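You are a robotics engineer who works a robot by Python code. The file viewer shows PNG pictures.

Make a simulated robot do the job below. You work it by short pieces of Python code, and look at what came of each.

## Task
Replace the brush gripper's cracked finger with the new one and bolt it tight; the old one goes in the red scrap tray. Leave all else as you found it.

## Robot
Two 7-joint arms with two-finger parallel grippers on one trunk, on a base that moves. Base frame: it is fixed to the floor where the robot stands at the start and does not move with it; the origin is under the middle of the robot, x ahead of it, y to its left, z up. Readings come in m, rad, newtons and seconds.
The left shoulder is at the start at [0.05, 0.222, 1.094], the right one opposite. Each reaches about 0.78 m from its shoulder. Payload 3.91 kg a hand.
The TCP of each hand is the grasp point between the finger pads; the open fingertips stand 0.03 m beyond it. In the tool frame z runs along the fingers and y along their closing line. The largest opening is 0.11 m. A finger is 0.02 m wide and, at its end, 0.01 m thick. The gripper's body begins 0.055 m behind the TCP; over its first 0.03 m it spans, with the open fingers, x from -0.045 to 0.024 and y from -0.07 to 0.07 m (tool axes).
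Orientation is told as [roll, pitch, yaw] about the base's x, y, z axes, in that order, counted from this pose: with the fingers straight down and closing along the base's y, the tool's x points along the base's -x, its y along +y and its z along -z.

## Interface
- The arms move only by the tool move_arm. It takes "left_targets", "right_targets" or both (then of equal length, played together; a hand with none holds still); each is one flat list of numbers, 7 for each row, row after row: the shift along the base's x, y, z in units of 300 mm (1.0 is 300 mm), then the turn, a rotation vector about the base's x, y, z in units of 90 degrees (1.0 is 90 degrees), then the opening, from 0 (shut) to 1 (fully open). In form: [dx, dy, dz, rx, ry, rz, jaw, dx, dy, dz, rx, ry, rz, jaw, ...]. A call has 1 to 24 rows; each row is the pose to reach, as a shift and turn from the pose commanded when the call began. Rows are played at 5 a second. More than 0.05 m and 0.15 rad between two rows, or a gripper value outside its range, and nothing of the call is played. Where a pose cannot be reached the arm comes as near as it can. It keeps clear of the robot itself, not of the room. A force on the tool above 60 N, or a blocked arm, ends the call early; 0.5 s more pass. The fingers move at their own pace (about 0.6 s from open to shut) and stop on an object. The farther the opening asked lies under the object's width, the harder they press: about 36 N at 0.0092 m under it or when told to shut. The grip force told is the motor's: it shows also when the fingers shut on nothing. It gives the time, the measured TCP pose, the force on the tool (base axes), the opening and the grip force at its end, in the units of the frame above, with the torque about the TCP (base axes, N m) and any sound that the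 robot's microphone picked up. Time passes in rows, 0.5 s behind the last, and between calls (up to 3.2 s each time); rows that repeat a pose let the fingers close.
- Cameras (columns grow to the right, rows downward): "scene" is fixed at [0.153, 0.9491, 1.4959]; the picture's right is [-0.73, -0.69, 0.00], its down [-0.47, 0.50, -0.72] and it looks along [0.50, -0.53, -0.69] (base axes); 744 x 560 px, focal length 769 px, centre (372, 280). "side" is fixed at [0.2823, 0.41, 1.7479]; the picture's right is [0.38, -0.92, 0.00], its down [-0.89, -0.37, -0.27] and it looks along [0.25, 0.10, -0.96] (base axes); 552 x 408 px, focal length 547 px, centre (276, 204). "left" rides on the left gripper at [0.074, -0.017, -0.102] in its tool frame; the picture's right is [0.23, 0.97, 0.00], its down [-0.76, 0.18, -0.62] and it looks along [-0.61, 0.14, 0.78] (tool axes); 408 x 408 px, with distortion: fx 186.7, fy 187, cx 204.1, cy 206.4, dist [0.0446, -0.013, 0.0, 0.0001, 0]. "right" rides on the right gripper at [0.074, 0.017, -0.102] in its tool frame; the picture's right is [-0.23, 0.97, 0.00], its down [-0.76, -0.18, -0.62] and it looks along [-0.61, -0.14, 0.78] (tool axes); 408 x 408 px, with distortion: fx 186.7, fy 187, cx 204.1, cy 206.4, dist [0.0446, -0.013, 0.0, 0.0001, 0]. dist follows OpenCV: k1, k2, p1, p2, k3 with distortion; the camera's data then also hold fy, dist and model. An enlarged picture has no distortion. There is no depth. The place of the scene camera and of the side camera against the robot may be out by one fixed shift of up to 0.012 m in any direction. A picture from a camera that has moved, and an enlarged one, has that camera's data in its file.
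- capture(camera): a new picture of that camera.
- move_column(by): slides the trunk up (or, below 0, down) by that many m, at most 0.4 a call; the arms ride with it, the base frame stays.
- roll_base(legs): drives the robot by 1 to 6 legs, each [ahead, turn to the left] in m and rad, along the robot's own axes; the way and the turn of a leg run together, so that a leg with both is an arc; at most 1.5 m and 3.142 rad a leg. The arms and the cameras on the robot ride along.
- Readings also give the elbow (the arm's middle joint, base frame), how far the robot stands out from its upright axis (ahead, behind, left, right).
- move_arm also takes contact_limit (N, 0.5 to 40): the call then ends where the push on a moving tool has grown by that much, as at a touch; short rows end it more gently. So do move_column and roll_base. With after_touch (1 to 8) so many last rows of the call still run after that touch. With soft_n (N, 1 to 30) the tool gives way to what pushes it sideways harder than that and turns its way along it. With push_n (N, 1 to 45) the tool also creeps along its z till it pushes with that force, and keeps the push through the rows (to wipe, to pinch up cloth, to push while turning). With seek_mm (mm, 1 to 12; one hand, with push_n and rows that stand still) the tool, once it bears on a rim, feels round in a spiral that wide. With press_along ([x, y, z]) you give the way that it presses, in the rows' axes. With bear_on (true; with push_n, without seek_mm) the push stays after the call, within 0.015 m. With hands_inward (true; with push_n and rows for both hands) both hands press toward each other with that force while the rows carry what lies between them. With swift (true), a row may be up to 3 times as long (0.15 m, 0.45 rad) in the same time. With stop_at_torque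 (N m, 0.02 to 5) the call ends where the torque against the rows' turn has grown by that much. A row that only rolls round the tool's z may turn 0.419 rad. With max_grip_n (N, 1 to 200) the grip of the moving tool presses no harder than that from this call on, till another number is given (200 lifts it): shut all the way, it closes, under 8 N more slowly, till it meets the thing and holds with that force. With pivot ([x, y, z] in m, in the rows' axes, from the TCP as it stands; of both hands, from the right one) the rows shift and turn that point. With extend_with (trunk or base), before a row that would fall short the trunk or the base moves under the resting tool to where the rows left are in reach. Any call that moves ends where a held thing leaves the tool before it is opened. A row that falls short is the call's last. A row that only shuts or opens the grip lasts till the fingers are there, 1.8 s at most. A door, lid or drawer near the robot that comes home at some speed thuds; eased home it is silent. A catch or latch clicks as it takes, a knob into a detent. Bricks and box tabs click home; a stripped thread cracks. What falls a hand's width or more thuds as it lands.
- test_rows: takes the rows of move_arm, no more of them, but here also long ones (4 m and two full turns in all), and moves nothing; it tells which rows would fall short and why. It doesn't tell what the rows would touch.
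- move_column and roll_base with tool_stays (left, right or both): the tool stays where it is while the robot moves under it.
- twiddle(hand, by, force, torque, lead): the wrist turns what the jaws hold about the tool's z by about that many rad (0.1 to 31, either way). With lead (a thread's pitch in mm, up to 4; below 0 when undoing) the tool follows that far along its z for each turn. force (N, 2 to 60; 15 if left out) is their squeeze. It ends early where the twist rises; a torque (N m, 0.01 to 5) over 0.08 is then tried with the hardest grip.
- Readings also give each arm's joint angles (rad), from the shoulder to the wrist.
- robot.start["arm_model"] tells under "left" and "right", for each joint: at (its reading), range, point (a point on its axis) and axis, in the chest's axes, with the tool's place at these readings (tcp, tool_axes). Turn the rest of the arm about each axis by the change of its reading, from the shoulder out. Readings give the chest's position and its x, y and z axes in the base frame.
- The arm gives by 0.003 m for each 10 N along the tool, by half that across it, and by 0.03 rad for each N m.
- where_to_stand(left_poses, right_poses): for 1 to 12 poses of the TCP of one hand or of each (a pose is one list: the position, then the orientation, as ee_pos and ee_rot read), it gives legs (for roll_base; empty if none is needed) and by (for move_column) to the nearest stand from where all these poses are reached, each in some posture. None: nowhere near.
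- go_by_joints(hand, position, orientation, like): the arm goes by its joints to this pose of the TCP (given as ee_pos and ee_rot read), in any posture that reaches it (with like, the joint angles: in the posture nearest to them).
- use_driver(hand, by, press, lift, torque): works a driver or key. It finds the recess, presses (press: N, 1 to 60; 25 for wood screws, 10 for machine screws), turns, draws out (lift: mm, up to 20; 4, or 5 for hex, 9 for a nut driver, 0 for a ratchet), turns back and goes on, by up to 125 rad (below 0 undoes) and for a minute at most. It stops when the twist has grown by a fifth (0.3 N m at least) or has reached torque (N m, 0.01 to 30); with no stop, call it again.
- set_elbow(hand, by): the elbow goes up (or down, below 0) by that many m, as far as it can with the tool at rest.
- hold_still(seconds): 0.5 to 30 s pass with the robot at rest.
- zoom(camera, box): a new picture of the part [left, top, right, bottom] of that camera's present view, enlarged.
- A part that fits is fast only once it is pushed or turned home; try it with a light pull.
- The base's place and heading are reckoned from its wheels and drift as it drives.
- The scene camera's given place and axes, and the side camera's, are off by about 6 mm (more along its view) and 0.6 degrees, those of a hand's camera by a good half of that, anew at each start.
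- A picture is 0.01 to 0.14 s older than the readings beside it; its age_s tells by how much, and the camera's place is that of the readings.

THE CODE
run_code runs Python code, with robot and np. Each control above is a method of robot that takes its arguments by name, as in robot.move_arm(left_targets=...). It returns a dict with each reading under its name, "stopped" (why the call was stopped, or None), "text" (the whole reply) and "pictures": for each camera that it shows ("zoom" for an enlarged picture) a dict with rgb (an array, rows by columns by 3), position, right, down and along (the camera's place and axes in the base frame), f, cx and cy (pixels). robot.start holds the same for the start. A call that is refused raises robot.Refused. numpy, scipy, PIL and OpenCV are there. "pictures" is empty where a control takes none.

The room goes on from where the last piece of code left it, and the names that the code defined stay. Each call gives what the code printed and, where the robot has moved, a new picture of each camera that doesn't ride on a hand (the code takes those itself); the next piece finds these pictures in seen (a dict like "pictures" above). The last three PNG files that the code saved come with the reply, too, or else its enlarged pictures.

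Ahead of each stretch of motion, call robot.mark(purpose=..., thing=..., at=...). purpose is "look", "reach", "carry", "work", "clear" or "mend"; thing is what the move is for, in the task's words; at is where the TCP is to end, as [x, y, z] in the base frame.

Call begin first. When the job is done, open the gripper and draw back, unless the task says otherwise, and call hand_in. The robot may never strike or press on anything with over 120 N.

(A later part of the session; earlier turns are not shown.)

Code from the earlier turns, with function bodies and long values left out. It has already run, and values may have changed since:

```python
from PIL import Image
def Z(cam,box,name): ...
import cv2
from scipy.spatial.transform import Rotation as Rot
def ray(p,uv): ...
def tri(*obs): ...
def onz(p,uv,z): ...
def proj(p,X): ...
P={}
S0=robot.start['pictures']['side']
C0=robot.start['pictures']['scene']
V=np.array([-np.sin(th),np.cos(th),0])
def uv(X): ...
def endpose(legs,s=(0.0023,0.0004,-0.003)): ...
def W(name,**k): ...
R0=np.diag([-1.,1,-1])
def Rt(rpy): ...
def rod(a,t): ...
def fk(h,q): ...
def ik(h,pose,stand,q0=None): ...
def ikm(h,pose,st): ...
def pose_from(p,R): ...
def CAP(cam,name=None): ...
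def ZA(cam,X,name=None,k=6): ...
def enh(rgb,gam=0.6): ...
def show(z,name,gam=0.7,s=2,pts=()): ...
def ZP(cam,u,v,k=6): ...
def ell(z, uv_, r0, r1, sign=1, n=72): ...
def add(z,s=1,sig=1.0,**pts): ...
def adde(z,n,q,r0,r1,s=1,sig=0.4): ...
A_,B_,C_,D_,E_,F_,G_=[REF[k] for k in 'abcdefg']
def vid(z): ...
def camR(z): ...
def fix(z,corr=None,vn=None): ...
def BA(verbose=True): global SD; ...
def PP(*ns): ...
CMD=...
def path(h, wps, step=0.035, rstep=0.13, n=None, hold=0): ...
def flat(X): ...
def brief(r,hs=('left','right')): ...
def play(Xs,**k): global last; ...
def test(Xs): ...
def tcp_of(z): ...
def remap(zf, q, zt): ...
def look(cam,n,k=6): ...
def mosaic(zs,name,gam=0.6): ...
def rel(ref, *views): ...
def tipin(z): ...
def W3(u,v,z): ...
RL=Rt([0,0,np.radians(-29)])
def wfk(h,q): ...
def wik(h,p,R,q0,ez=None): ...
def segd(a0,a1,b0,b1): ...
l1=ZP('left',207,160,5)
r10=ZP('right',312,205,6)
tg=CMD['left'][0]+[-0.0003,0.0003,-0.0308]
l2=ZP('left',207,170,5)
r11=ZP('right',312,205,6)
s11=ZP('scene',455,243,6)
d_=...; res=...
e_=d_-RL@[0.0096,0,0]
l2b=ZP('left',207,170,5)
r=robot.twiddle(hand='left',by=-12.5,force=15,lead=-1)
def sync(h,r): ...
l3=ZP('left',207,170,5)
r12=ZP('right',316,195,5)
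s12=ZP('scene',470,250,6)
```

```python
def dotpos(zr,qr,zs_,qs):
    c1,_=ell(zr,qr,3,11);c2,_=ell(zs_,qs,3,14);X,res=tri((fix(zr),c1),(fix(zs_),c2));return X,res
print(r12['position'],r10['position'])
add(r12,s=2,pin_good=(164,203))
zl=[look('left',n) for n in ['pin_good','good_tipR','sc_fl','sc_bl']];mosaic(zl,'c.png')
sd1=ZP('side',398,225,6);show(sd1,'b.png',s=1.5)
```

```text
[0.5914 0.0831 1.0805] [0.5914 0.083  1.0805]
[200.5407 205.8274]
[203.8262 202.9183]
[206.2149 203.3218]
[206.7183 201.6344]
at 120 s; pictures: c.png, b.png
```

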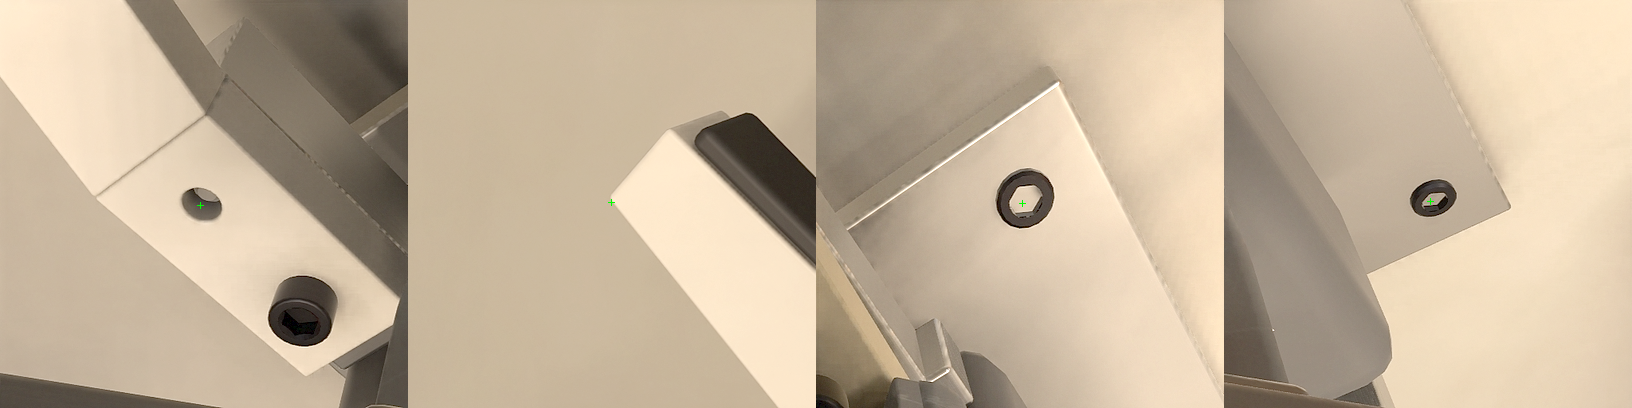

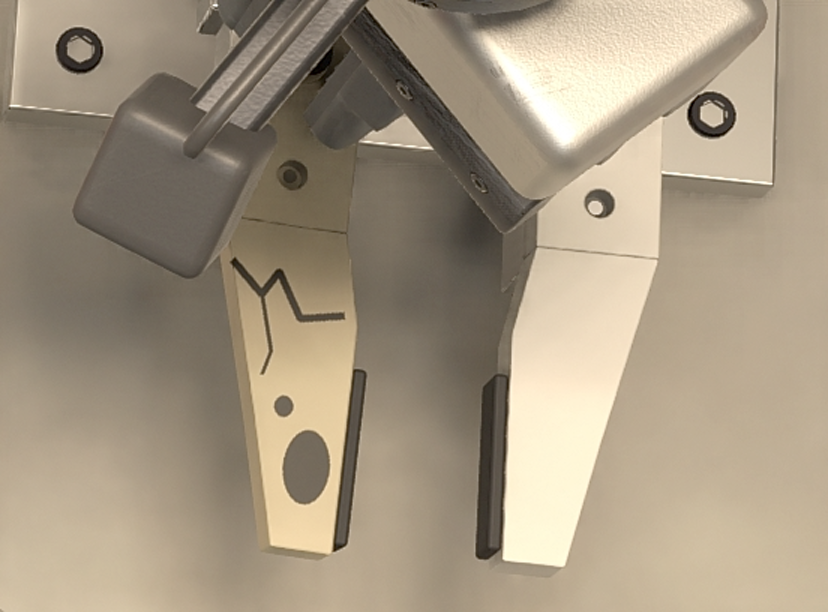

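```python
add(zl[0][0],pin_good=(202,204.3),good_backR=(306,376));add(zl[1][0],good_tipR=(201,197));add(zl[2][0],sc_fl=(210,199.5),pl_fl=(242,82));add(zl[3][0],sc_bl=(210,199.5),pl_bl=(287,208))
BA(False)
def onaxis(z,q,xy):
    o,d_=ray(fix(z),q);t=(np.array(xy)-o[:2])@d_[:2]/(d_[:2]@d_[:2]);X=o+t*d_;return X
print('bolt top',onaxis(l3,np.array((1229-816,461))/2,P['bolt_old'][:2]),P['bolt_old'])
t_,R_=tcp_of(l3);print('tips',t_+R_[:,2]*0.03,'earlier bias',tcp_of(l1)[0]+tcp_of(l1)[1][:,2]*0.03-((P['La']+P['Lb'])/2-RL@[0.0096,0,0]))
X,res=dotpos(r12,(343.5,53.5),s12,(781/1.5,595/1.5));print(uv(X-P['dot'])*1000,res,uv(P['dot']-P['bolt_old']))
X,res=dotpos(r12,(343.5,53.5),sd1,(284/1.5,406/1.5));print(uv(X-P['dot'])*1000,res)
X,res=tri((fix(r12),(229,176.5)),(fix(sd1),(291.5/1.5,175/1.5)),(fix(l3),((1063-816)/2,196/2)));print(uv(X-P['pin_old'])*1000,res)
```

```text
bolt top [0.6108 0.3385 0.8354] [0.6108 0.3385 0.8319]
tips [0.6124 0.3371 0.8328] earlier bias [ 0.0005 -0.0006 -0.0004]
[-0.8  2.5 -2.9] [0.11, 0.11] [-0.0675 -0.0036 -0.0052]
[-0.8  2.4 -2.8] [0.11, 0.11]
[-0.9  0.3  1.1] [0.03, 0.11, 0.1]
at 120 s; pictures: none, as the robot has not moved
```

```python
robot.mark(purpose="work",thing="finger bolt (spin out by hand)",at=[0.6108,0.3384,0.866])
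rv=Rot.from_matrix(Rt([0,0,-0.557])@CMD['left'][1].T).as_rotvec()
r=play({'left':np.array([[-0.0008,0.0011,-0.0022,*rv,0.0135]])})
l3b=ZP('left',207,170,5)
r=robot.twiddle(hand='left',by=-17,force=15,lead=-1);last=r
sync('left',r);brief(r,['left'])
def three(n=''):
    l=ZP('left',207,170,5);r_=ZP('right',316,195,5);s_=ZP('side',398,225,6)
    show(l,'a.png',gam=0.45);show(r_,'b.png',gam=0.45);show(s_,'c.png',gam=0.5,s=1.5);return l,r_,s_
l4,r13,sd2=three()
```

```text
t 120.8 stopped None
left [0.6107, 0.3384, 0.8599] [0.002, -0.002, -0.558] F [0.1, -0.3, 0.1] T [0.01, -0.03, 0.03] w 0.0133 0.0 q [1.299, -0.166, -1.408, 1.323, 1.255, -1.7, 0.463] err [-1.3  0.6 -0.4]
  > left joints allow a turn about the tool's z of: [3.491, -2.618]
t 142.7 stopped it has come off its thread and is still held
left [0.6113, 0.3368, 0.8672] [0.005, 0.003, 1.729] F [0.1, -0.5, -0.1] T [0.01, 0.02, 0.0] w 0.0083 23.6 q [1.222, -0.192, -1.288, 1.316, 1.147, -1.801, 2.709] err [0. 0. 0.]
  > fingers rolled: -8.552
  > strokes: 4
  > stopped: it has come off its thread and is still held
at 143 s; pictures: scene, side, a.png, b.png, c.png
```

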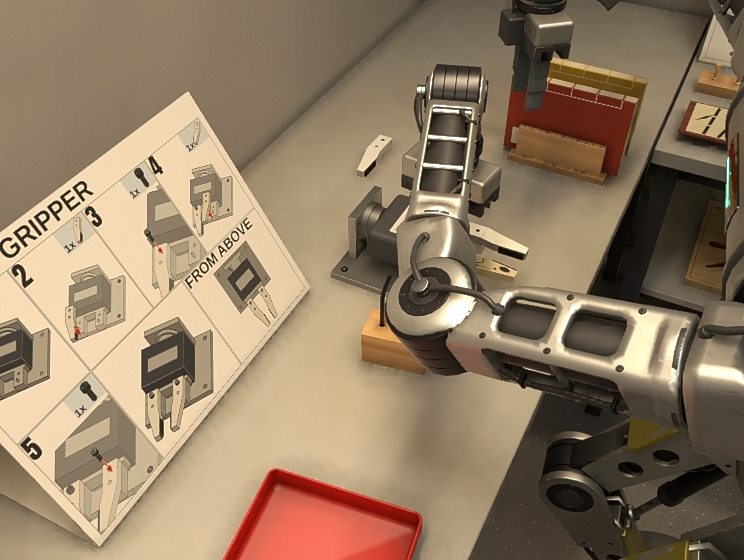

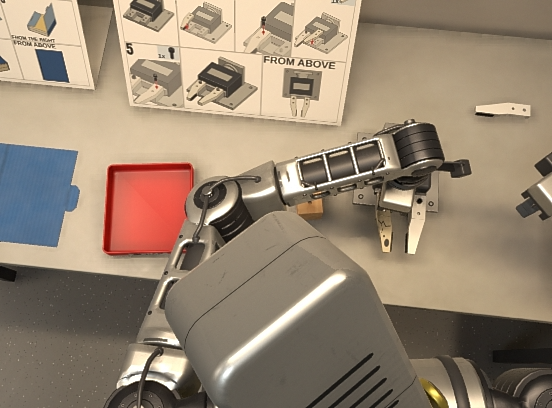

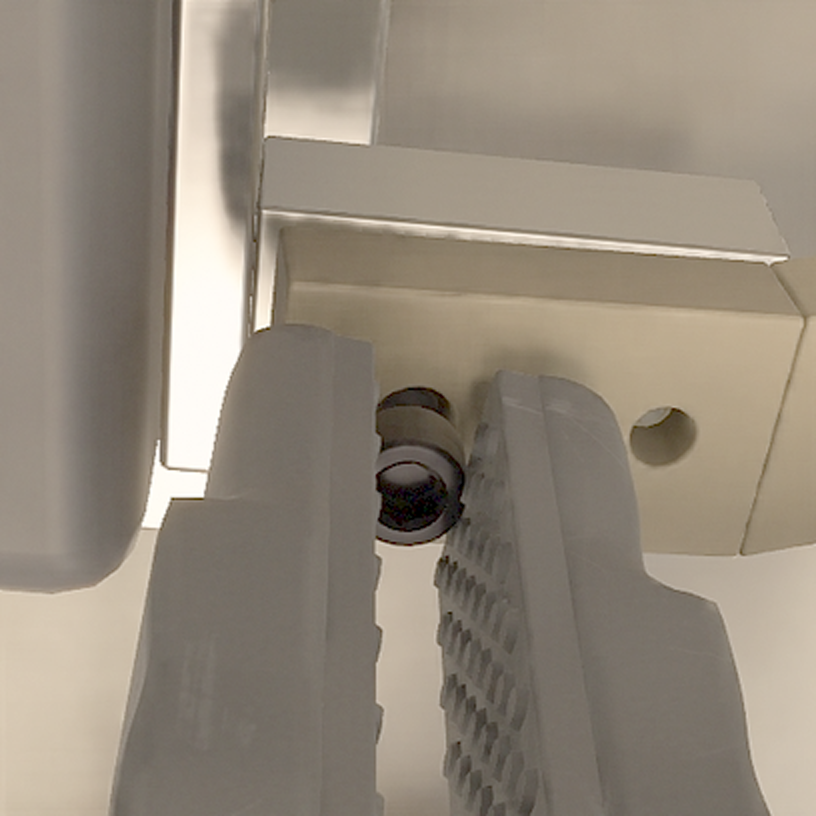

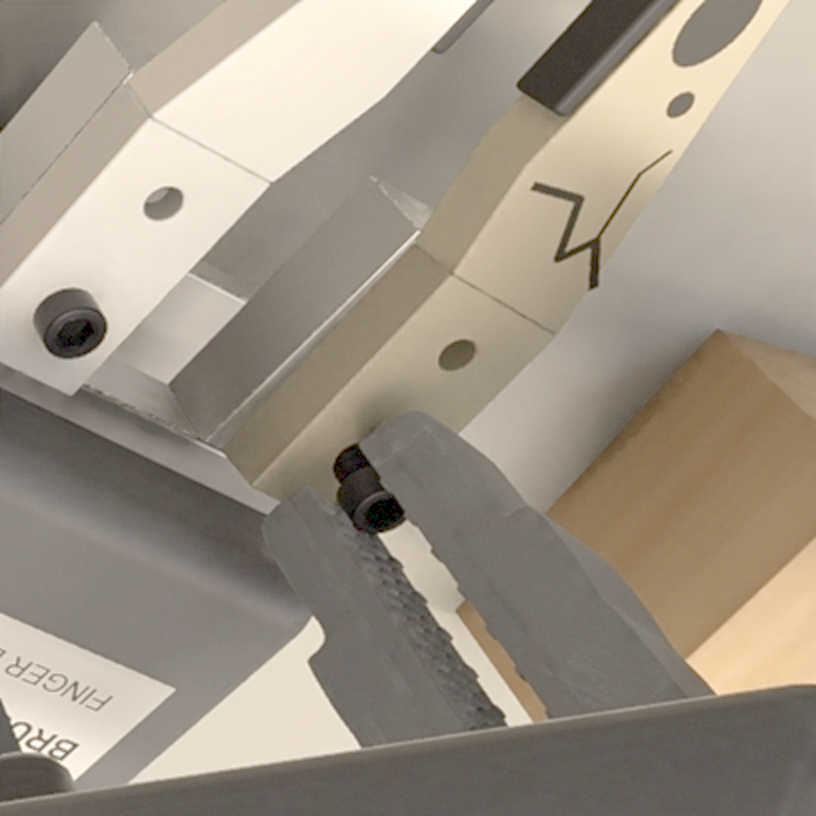

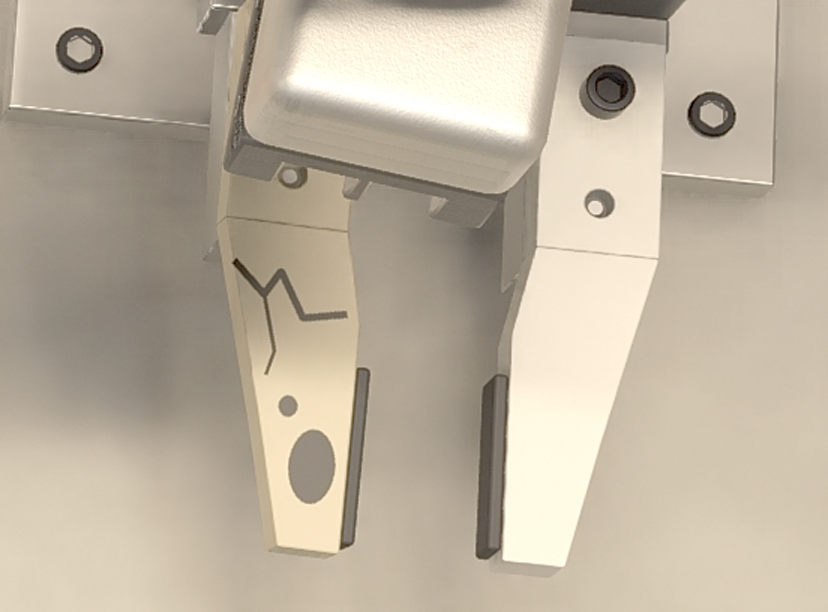

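```python
def fstate(r_,s_,qd,qp,sdq):
    X,res=dotpos(r_,np.array(qd)/2,s_,np.array(sdq)/1.5);print('dot',uv(X-P['dot'])*1000,res)
    c,_=ell(r_,np.array(qp)/2,3,13);print('pin px',c*2)
fstate(r12,sd1,(687,107),(458,353),(284,406));fstate(r13,sd2,(680,105),(457,355),(288,406))
robot.mark(purpose="carry",thing="finger bolt (out of the cracked finger)",at=[0.611,0.3375,0.886])
X=np.array([[0,0.0001*k,0.0012*k,0,0,-0.13*k,0] for k in range(1,7)])
r=play({'left':X},max_grip_n=22)
l5,r14,sd3=three()
```

```text
dot [-0.8  2.4 -2.8] [0.11, 0.11]
pin px [457.6976 353.3023]
dot [-0.6  1.5 -3.2] [0.1, 0.1]
pin px [457.2286 355.1722]
t 144.3 stopped None
left [0.6095, 0.3391, 0.874] [0.007, 0.003, 0.949] F [0.5, -1.0, -0.7] T [0.0, -0.01, 0.02] w 0.0083 23.3 q [1.319, -0.175, -1.379, 1.321, 1.274, -1.735, 1.967] err [-1.8  1.7 -0.4]
  > left joints allow a turn about the tool's z of: [4.887, -1.222]
at 144 s; pictures: scene, side, a.png, b.png, c.png
```

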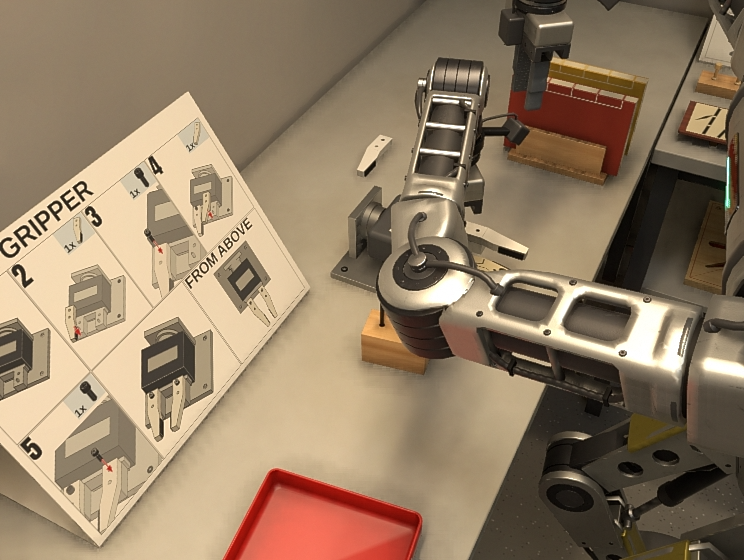

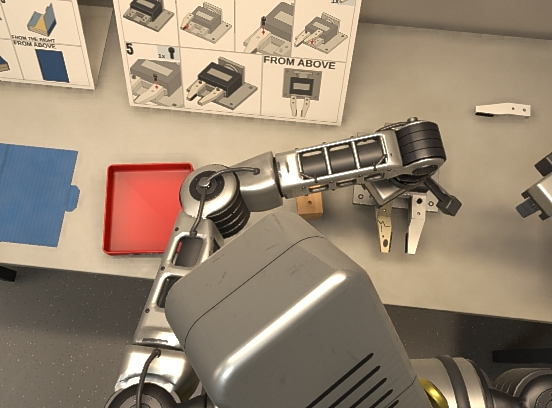

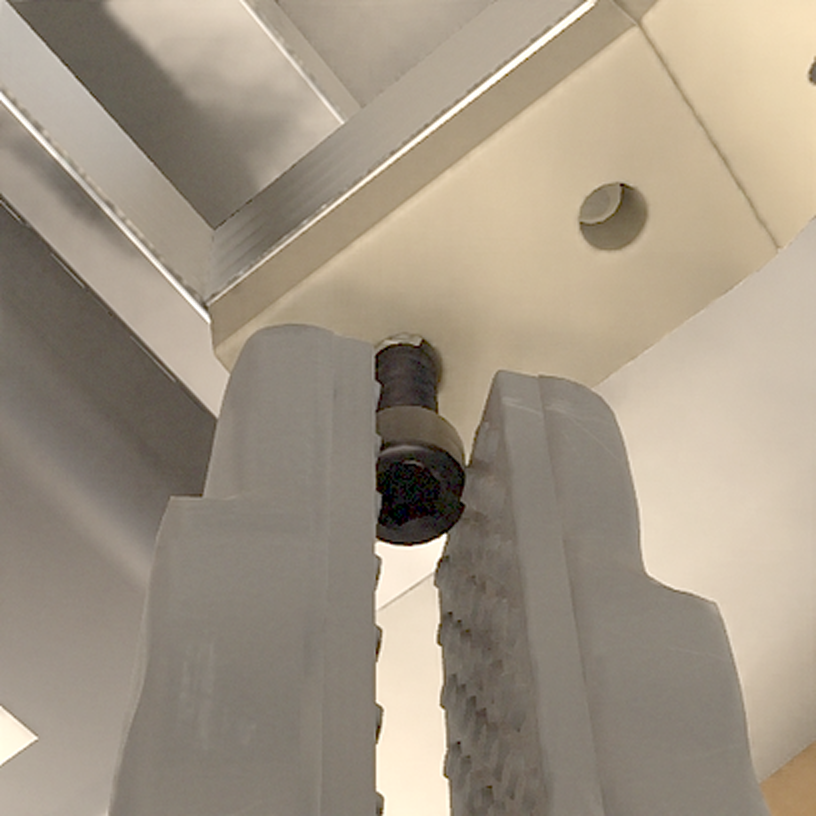

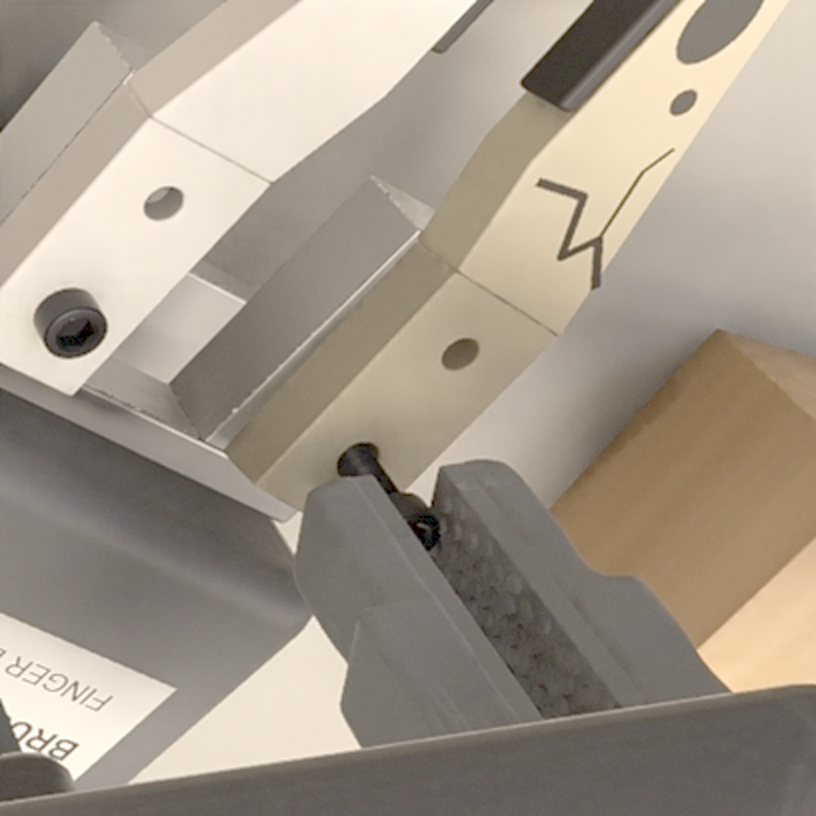

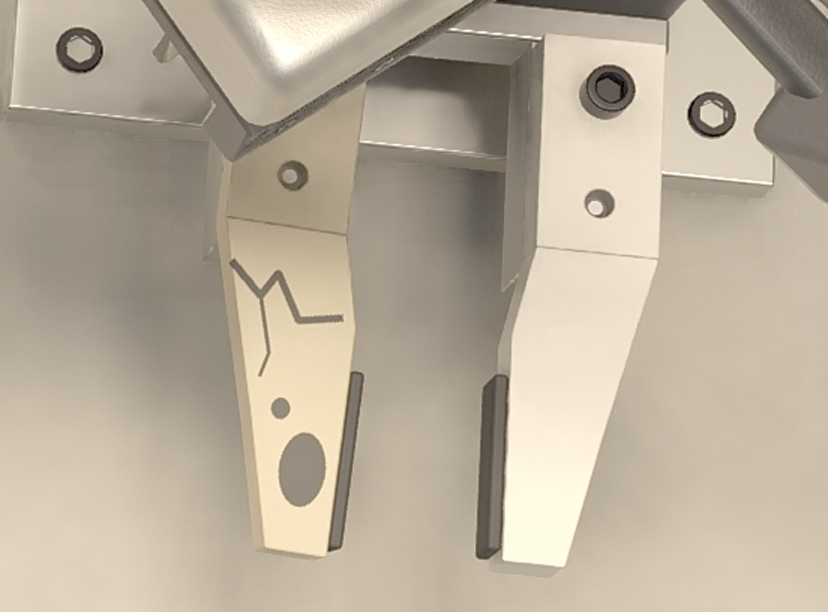

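```python
fstate(r14,sd3,(683,102),(461,354),(281,408))
X=np.array([[0,0,dz,0,0,-0.11*(k+1),0] for k,dz in enumerate([0.0012,0.003,0.006,0.011,0.016,0.019])])
r=play({'left':X})
l6=ZP('left',207,160,5);r15=ZP('right',316,195,5);sd4=ZP('side',398,225,6)
show(l6,'a.png',gam=0.45);show(r15,'b.png',gam=0.45);show(sd4,'c.png',gam=0.5,s=1.5)
```

```text
dot [-0.9  2.7 -4.4] [0.09, 0.09]
pin px [460.4115 354.2592]
t 145.9 stopped None
left [0.6095, 0.3379, 0.8935] [0.004, 0.002, 0.286] F [0.9, 0.1, -1.0] T [-0.01, 0.0, 0.03] w 0.0083 23.9 q [1.391, -0.168, -1.398, 1.332, 1.349, -1.73, 1.326] err [-1.8  0.5  0.1]
  > left joints allow a turn about the tool's z of: [4.189, -1.745]
at 146 s; pictures: scene, side, a.png, b.png, c.png
```

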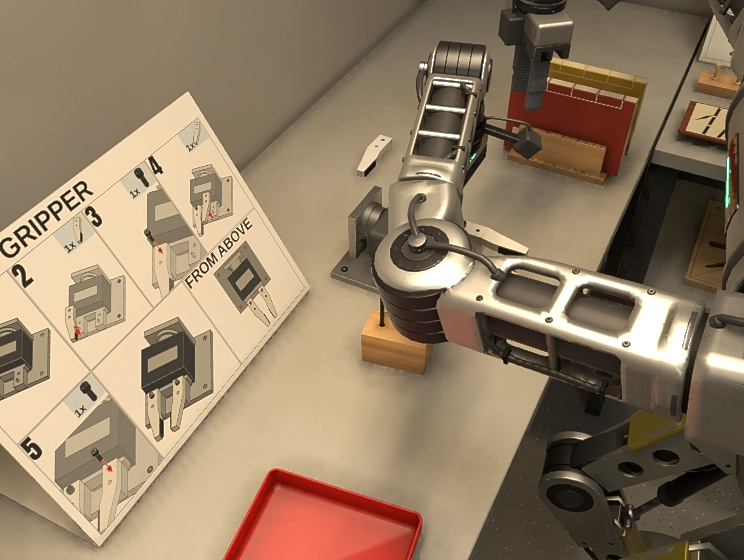

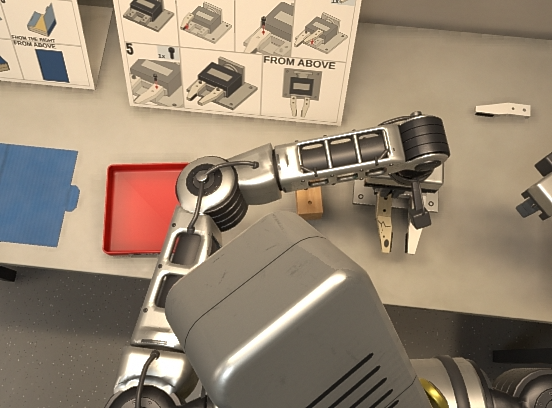

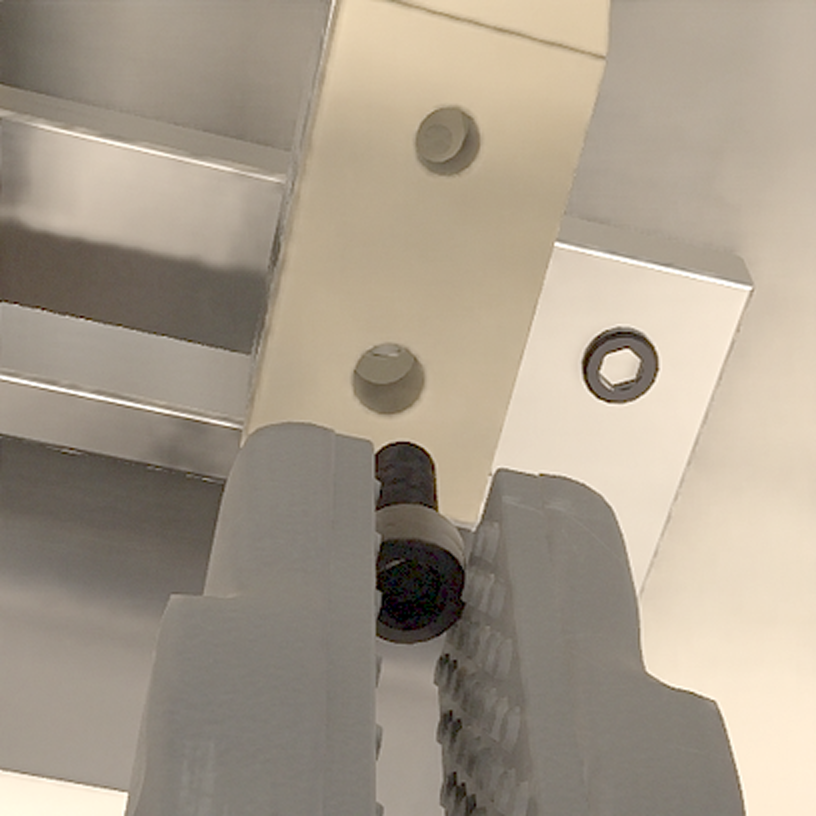

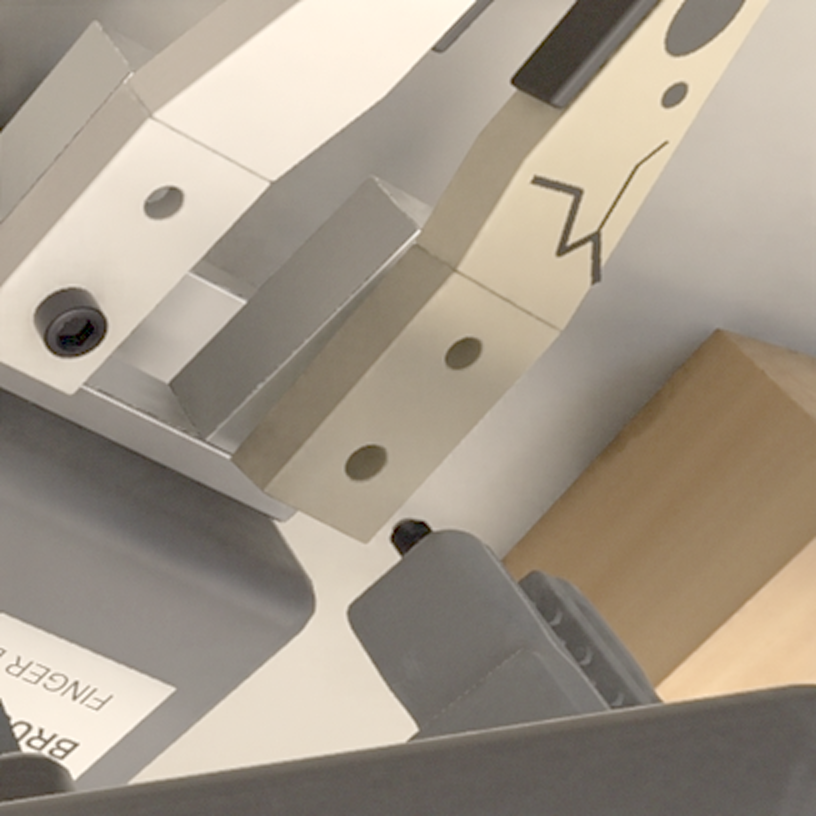

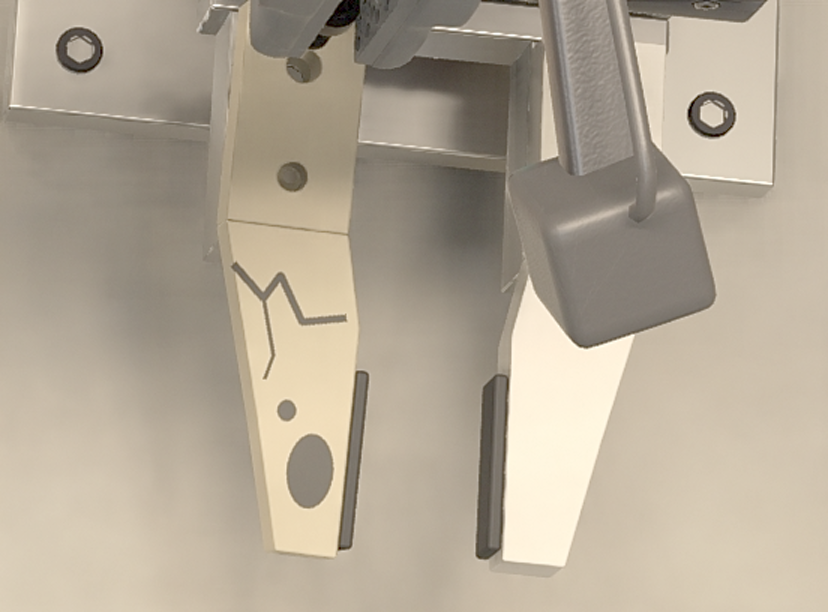

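```python
fstate(r15,sd4,(674,95),(463,353),(287,410))
zl=[look('left',n) for n in ['pin_good','good_tipR','sc_fl']];mosaic(zl,'c.png')
cpin=ell(r15,(231.5,176.5),3,13)[0];cb=ell(r15,(183,231),3,14)[0]
Xp,res=tri((fix(r15),cpin),(fix(sd4),(292/1.5,177/1.5)));Xd,_=dotpos(r15,(337,47.5),sd4,(287/1.5,410/1.5));print(Xp,res,uv(Xp-P['pin_old'])*1000)
a0=uv(P['dot']-P['pin_old']);a1=uv(Xd-Xp);ftilt=np.arctan2(-a1[2],np.hypot(*a1[:2]));fyaw=np.arctan2(-a1[1],-a1[0])-np.arctan2(-a0[1],-a0[0]);print(np.degrees([ftilt,fyaw]))
LOVER=[CMD['left'][0].copy(),CMD['left'][1].copy()]
Sf=fix({**S0,'cam':'side'});print([uv(onz(Sf,px,0.783)) for px in [(108,164),(193,163),(192,252),(103,254)]])
# finger frame: origin at the pin hole's centre on the underside, x to the rear, z up
FY=np.radians(16.1)
def FR(yaw_,tilt=0): return rod([0,0,1],yaw_)@rod([0,1,0],-tilt)
Rf=FR(FY+fyaw,ftilt);Of=Xp-Rf@[0,0,0.012]
lean=np.radians(38);Rg=rod([0,1,0],lean)@R0;pg=np.array([-0.003,0,0.001+0.01*np.sin(lean)])-Rg[:,2]*0.03
print(Rg[:,2],pg)
def gp(O,R): return O+R@pg,R@Rg
Olev=P['pin_old']-[0,0,0.012]
Otray=W3(0.625,0.56,0.765);Rtr=FR(np.radians(16+78-180))
seq=[(gp(Of,Rf)[0]-gp(Of,Rf)[1][:,2]*0.04,gp(Of,Rf)[1]),gp(Of,Rf),gp(Olev,FR(FY)),gp(Olev+[0,0,0.08],FR(FY)),gp(W3(0.62,0.4,0.89),FR(np.radians(-60))),gp(Otray+[0,0,0.05],Rtr),gp(Otray,Rtr)]
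q=np.array(last['right_joint angles'])
for p_,R_ in seq:
    q,e_=wik('right',p_,R_,q,1.05);print(uv(p_),q.round(2),round(e_,1),uv(wfk('right',q)[2][5]))
def rows_to(h,seq,j): return np.array([np.r_[p_-CMD[h][0],Rot.from_matrix(R_@CMD[h][1].T).as_rotvec(),j] for p_,R_ in seq])
LW=W3(0.64,0.78,0.96)
test({'right':rows_to('right',[tuple(CMD['right'][:2])]+seq,0.04),'left':rows_to('left',[(LW,Rt([0,0,0.6]))]*8,0)})
```

```text
dot [-1.   1.3 -5.2] [0.09, 0.09]
pin px [463.6656 353.5415]
[205.1844 205.156 ]
[208.8389 -31.081 ]
[204.6851 200.4603]
[0.5881 0.3325 0.8281] [0.07, 0.07] [-1.4  0.4  1.7]
[ 8.311 -1.223]
[array([0.7039, 0.6724, 0.783 ]), array([0.7235, 0.5136, 0.783 ]), array([0.5549, 0.4898, 0.783 ]), array([0.5337, 0.6483, 0.783 ])]
[-0.6157  0.     -0.788 ] [0.0155 0.     0.0308]
[0.6894 0.1568 0.8836] [ 1.39  0.59 -1.46  1.55  1.9  -1.79  1.18] 0.0 [0.7834 0.155  1.0487]
[0.6696 0.1572 0.8489] [ 1.4   0.61 -1.6   1.62  1.9  -1.65  1.18] 0.0 [0.7636 0.1554 1.014 ]
[0.6739 0.1571 0.8451] [ 1.41  0.55 -1.66  1.46  2.03 -1.71  1.07] 0.0 [0.7908 0.1574 0.9949]
[0.6739 0.1571 0.9251] [ 1.39  0.56 -1.37  1.52  2.03 -1.94  1.23] 0.0 [0.7908 0.1574 1.0749]
[0.6237 0.385  0.9208] [ 1.41  0.32 -1.48  1.83  1.56 -1.    2.95] 0.0 [0.652  0.2716 1.0706]
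[0.6218 0.5449 0.8458] [ 0.63 -0.4  -0.92  1.35  0.4  -1.34  3.  ] 11.6 [0.6026 0.4207 0.9909]
[0.6218 0.5449 0.7958] [ 0.58 -0.4  -0.96  1.24  0.37 -1.22  3.  ] 0.4 [0.5978 0.4302 0.9455]
right hand would fall short: row 7, 8 (row 7: the arm would meet the robot's body; short by 0.024 m and 0.07 rad; another posture of the arm reaches the last pose; with extend_with the robot looks for a place from which the rows are in reach)
at 146 s; pictures: scene, side, c.png
```

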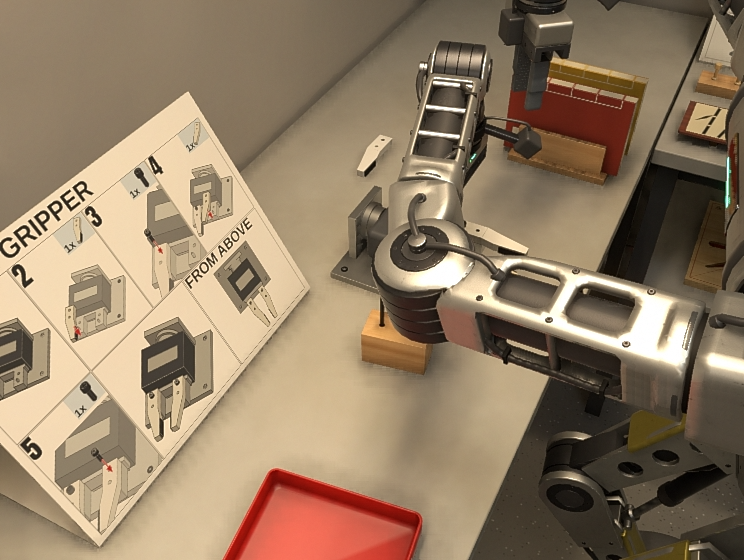

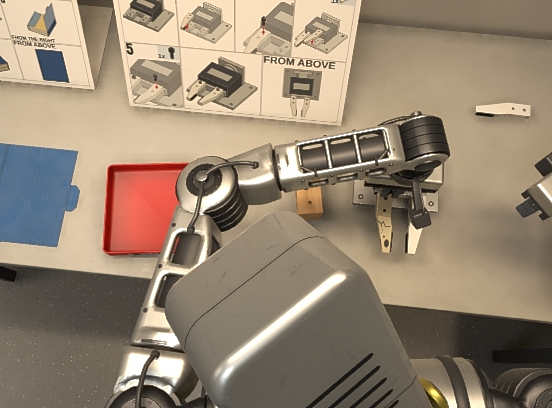

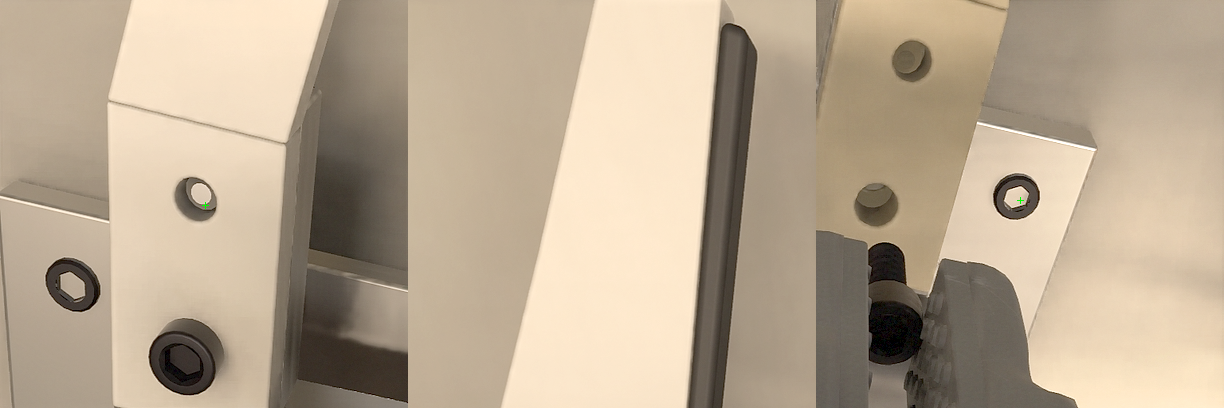

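```python
add(zl[0][0],pin_good=(196,198.3));add(zl[2][0],sc_fl=(201,197),pl_fl=(280,148));BA(False)
Cf=fix({**C0,'cam':'scene'})
print('plate top',[uv(tri((fix(G_),g_),(fix(D_),c_))[0]) for g_,c_ in [((408,54),(341,438)),((407,80),(384,451))]])
def trial(leand,flip,dird,u_,v_,verbose=False):
    global Rg,pg,Otray,Rtr,seq
    lean=np.radians(leand);Rg=rod([0,1,0],lean)@rod([0,0,1],np.pi*flip)@R0;pg=np.array([-0.003,0,0.001+0.01*np.sin(lean)])-Rg[:,2]*0.03
    Otray=W3(u_,v_,0.765);Rtr=FR(np.radians(16+dird-180))
    seq=[(gp(Of,Rf)[0]-gp(Of,Rf)[1][:,2]*0.04,gp(Of,Rf)[1]),gp(Of,Rf),gp(Olev,FR(FY)),gp(Olev+[0,0,0.08],FR(FY)),gp(W3(0.61,0.4,0.89),FR(np.radians(-60))),gp(Otray+[0,0,0.05],Rtr),gp(Otray,Rtr)]
    q=np.array(last['right_joint angles']);q[6]=-1.5 if flip else 1.2
    for p_,R_ in seq:
        q,e_=wik('right',p_,R_,q,1.05)
        if verbose: print(uv(p_),q.round(2),round(e_,1),uv(wfk('right',q)[2][5]))
    print(leand,flip,dird,u_,v_,q.round(2),round(e_,1),end=' ')
    test({'right':rows_to('right',[tuple(CMD['right'][:2])]+seq,0.04),'left':rows_to('left',[(LW,Rt([0,0,0.6]))]*8,0)})
for a_ in [(38,0,55,0.63,0.555),(42,0,60,0.64,0.555),(38,1,85,0.62,0.555),(34,1,90,0.61,0.552),(38,1,95,0.62,0.555),(30,1,95,0.60,0.55)]: trial(*a_)
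```

```text
plate top [array([0.8188, 0.088 , 0.8411]), array([0.8077, 0.088 , 0.8412])]
38 0 55 0.63 0.555 [ 0.23 -0.4  -0.78  1.5  -0.01 -1.2   3.  ] 69.3 right hand would fall short: row 7, 8 (row 7: the arm would meet the robot's body; short by 0.071 m and 0.367 rad; another posture of the arm reaches the last pose; with extend_with the robot looks for a place from which the rows are in reach)
42 0 60 0.64 0.555 [ 0.29 -0.4  -0.8   1.43  0.05 -1.15  3.  ] 42.7 right hand would fall short: row 7, 8 (row 7: the arm would meet the robot's body; short by 0.06 m and 0.279 rad; another posture of the arm reaches the last pose; with extend_with the robot looks for a place from which the rows are in reach)
38 1 85 0.62 0.555 [ 1.44 -0.28 -1.96  1.24  1.32 -0.56  0.38] 0.0 every row is in reach
34 1 90 0.61 0.552 [ 1.44 -0.3  -1.93  1.21  1.46 -0.64  0.17] 0.0 every row is in reach
38 1 95 0.62 0.555 [ 1.44 -0.28 -1.96  1.17  1.65 -0.54 -0.09] 0.0 every row is in reach
30 1 95 0.6 0.55 [ 1.43 -0.33 -1.9   1.16  1.56 -0.74  0.  ] 0.0 every row is in reach
at 146 s; pictures: scene, side
```

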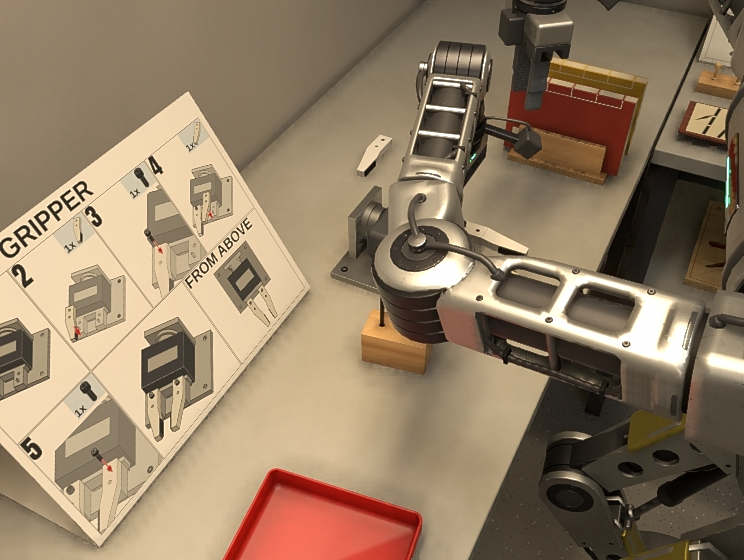

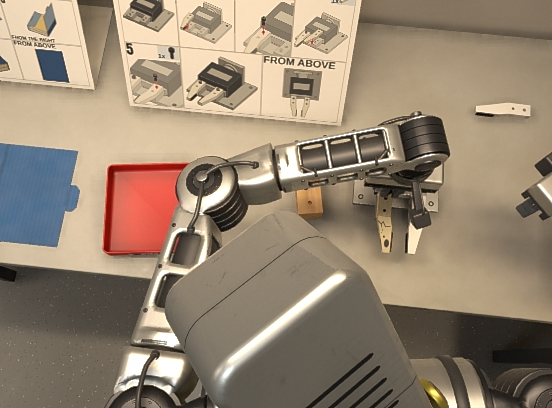

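```python
bt,res=tri((fix(l6),(405/2,469/2)),(fix(r15),(411/2,533/2)));t_,R_=tcp_of(l6);print('bolt tip',bt,res,'in tool',R_.T@(bt-t_),'cmd',LOVER[0],'to axis',(bt-P['bolt_old'])*1000);BT_OVER=bt.copy()
trial(33,1,92,0.61,0.555,True)
pg_,Rg_=gp(Of,Rf);pre=pg_+[0,0,0.028]
XR=path('right',[(pre+[0,0,0.035]-0.02*V,rod([0,0,1],-0.12)@Rg_,0.04),(pre,Rg_,0.04)],n=22)
XR=np.vstack([np.tile([0,0,0,0,0,0,0.04],(2,1)),XR])
l0=CMD['left'][0]
XL=path('left',[(l0+0.04*V+[0,0,0.045],None,0),(LW,Rt([0,0,0.6]),0)],n=20,hold=4)
print([round(float(np.linalg.norm((l0+l[:3]-CMD['right'][0]-r_[:3])[:2])),2) for l,r_ in zip(XL,XR)])
print(np.linalg.norm(np.diff(XL[:,:3],axis=0),axis=1).max(),np.linalg.norm(np.diff(XR[:,:3],axis=0),axis=1).max(),np.linalg.norm(np.diff(XR[:,3:6],axis=0),axis=1).max())
tt=robot.test_rows(left_targets=flat(XL),right_targets=flat(XR))['text'];print(tt)
assert 'every row' in tt
robot.mark(purpose="reach",thing="cracked finger",at=[float(v) for v in pg_])
r=play({'right':XR,'left':XL})
v16=ZP('right',204,150,3);s16=ZP('scene',465,243,5);show(v16,'a.png',gam=0.5);show(s16,'b.png',gam=0.5,s=1.5)
```

```text
bolt tip [0.61   0.3398 0.8474] [0.02, 0.02] in tool [0.0001 0.0007 0.0465] cmd [0.6113 0.3374 0.8934] to axis [-0.9292  1.4503 15.5178]
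[0.6841 0.1569 0.8857] [ 1.39  0.62 -1.44  1.65  1.83 -1.76 -1.91] 0.0 [0.7635 0.1554 1.0583]
[0.6674 0.1573 0.8494] [ 1.4   0.64 -1.57  1.7   1.82 -1.63 -1.91] 0.0 [0.7468 0.1557 1.022 ]
[0.6718 0.1571 0.8459] [ 1.4   0.58 -1.62  1.55  1.95 -1.68 -2.02] 0.0 [0.7753 0.1573 1.0052]
[0.6718 0.1571 0.9259] [ 1.38  0.58 -1.34  1.6   1.97 -1.92 -1.87] 0.0 [0.7753 0.1573 1.0852]
[0.6132 0.3871 0.9216] [ 1.41  0.26 -1.45  1.84  1.51 -1.11 -0.12] 0.0 [0.6383 0.2866 1.0809]
[0.6105 0.5417 0.8466] [ 1.42 -0.27 -1.72  1.24  1.42 -0.85  0.09] 0.0 [0.6141 0.4382 1.0059]
[0.6105 0.5417 0.7966] [ 1.44 -0.32 -1.92  1.16  1.53 -0.66  0.07] 0.0 [0.6141 0.4382 0.9559]
33 1 92 0.61 0.555 [ 1.44 -0.32 -1.92  1.16  1.53 -0.66  0.07] 0.0 every row is in reach
[0.22, 0.23, 0.26, 0.28, 0.3, 0.33, 0.35, 0.37, 0.4, 0.42, 0.45, 0.47, 0.5, 0.52, 0.55, 0.58, 0.61, 0.64, 0.66, 0.67, 0.66, 0.64, 0.63, 0.62]
0.04327927928463865 0.024805918638534225 0.14291213143054782
every row is in reach
t 151.2 stopped None
right [0.5963, 0.3361, 0.8763] [-0.005, -0.435, -2.875] F [0.5, 0.4, 0.2] T [0.04, -0.01, 0.03] w 0.0396 0.1 q [1.33, 0.635, -1.401, 1.73, 1.801, -1.754, -1.855] err [-1.9  1.  -1.1]
left [0.399, 0.928, 0.9609] [-0.002, -0.003, 0.597] F [-0.8, -1.0, 0.2] T [0.02, -0.02, -0.01] w 0.0083 23.4 q [1.497, 1.278, -1.279, 1.377, 1.506, -1.782, 0.258] err [-1.2  1.8  0.9]
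  > left joints allow a turn about the tool's z of: [3.142, -2.618]
  > right joints allow a turn about the tool's z of: [5.236, -1.047]
at 151 s; pictures: scene, side, a.png, b.png
```

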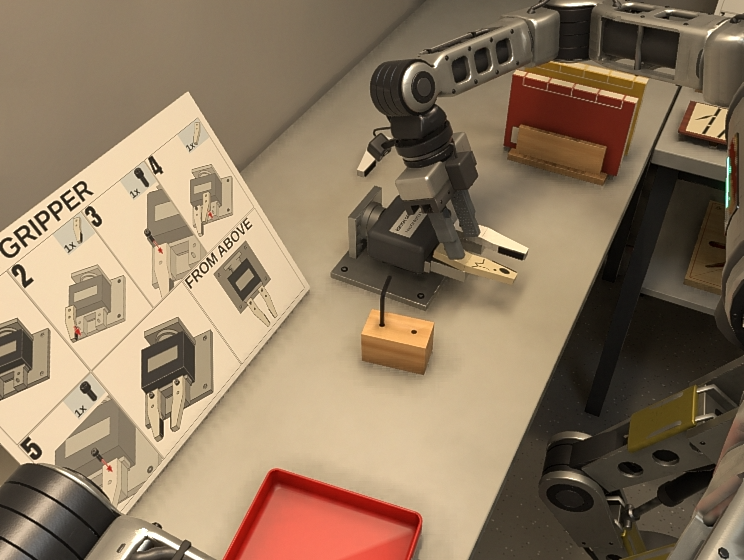

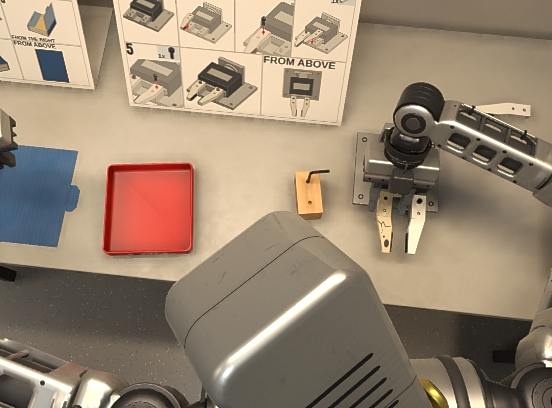

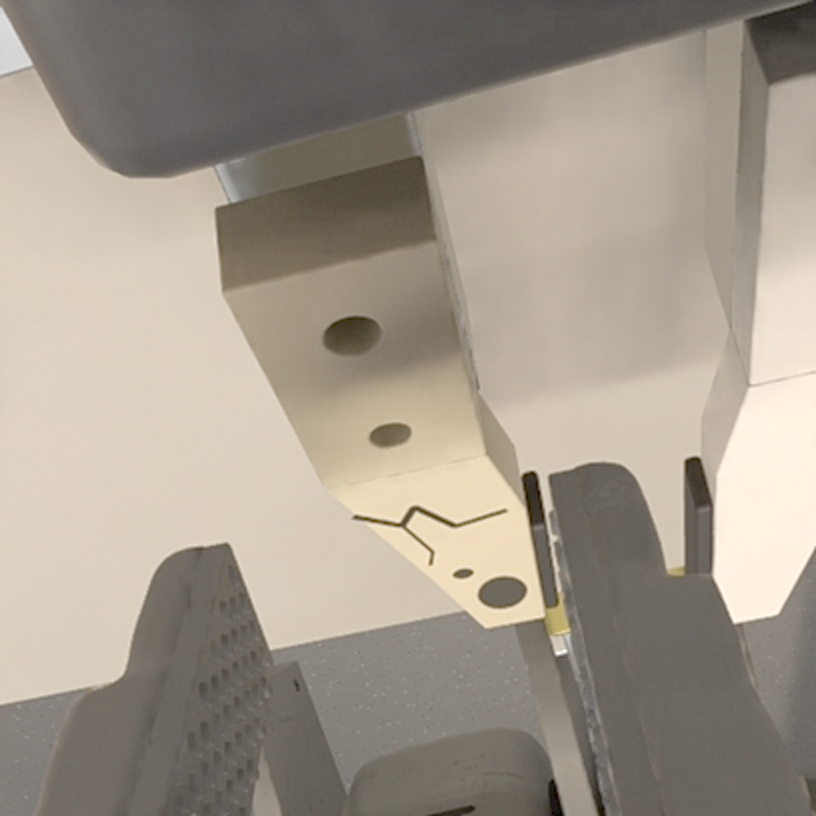

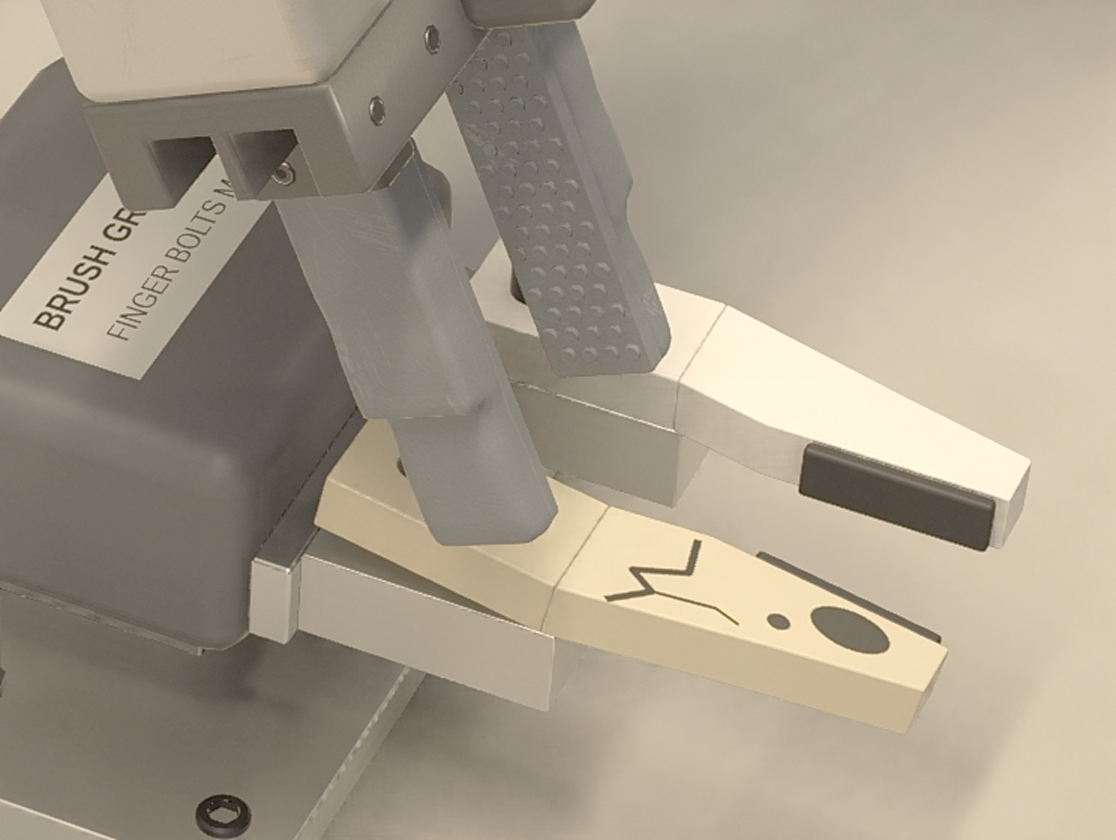

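```python
sd5=ZP('side',398,225,6)
adde(v16,'pin_t',(390.5,435),3,14,s=2);adde(v16,'dot_t',(463,573),1,8,s=2);adde(v16,'hole_t',(352,335),5,20,s=2);add(v16,s=2,good_tipR=(781,613)) if False else None
adde(s16,'dot_t',(777.5,622),3,12,s=1.5);adde(r15,'dot_t',(674,95),3,11,s=2);adde(r15,'pin_t',(463,353),3,13,s=2);adde(r15,'hole_t',(366,462),3,14,s=2);add(r15,s=2,pin_good=(164,203));adde(sd5,'dot_t',(287,410),3,12,s=1.5);add(sd4,s=1.5,pin_t=(292,177))
add(v16,s=2,bl_t=(223,293),Rc=(550,475));add(s16,s=1.5,bl_t=(325,478),Rc=(555,377))
BA()
t_,R_=tcp_of(v16);print(t_,CMD['right'][0],uv(t_-CMD['right'][0])*1000,Rot.from_matrix(R_@CMD['right'][1].T).as_rotvec())
print('corner in tool',R_.T@(P['Rc']-t_));print(P['pin_t'],Xp)
```

```text
pin_t [390.399  435.3584] (11.9, 21.7, 80, 0.09)
dot_t [463.4057 573.6875] (4.9, 10.1, 81, 0.04)
hole_t [352.0084 335.9382] (19.5, 29.4, 79, 0.08)
dot_t [778.6943 621.7692] (9.9, 16.2, 112, 0.06)
dot_t [674.7057  95.1589] (9.5, 16.4, 46, 0.04)
pin_t [463.6656 353.5415] (13.8, 20.7, 55, 0.05)
hole_t [366.0767 462.8337] (15.9, 23.0, 57, 0.05)
dot_t [286.7722 410.5535] (12.7, 14.3, 1, 0.06)
scene [-4.1 -1.   9.2  2.5 -3.5  4.7] [1.6 1.5 1.7 1.4 1.6 1.3]
side [-5.  -4.9 -7.5 -0.3  3.6  2.9] [1.9 2.  1.8 2.1 1.9 1.4]
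right [ 0.3 -1.7  2.8 -8.2  2.3  0.7] [0.4 0.7 0.8 1.5 1.4 1.2]
left [-2.6  2.4 -3.6 -3.4  1.5  6.3] [0.6 0.8 0.8 2.3 2.2 1.9]
rms 0.41020992330167744
[0.5962 0.3349 0.8758] [0.5982 0.3351 0.8774] [-2.   0.3 -1.5] [0.0033 0.0034 0.0062]
corner in tool [0.0097 0.0203 0.029 ]
[0.5882 0.3322 0.8294] [0.5881 0.3325 0.8281]
at 151 s; pictures: 169_zoom.png
```

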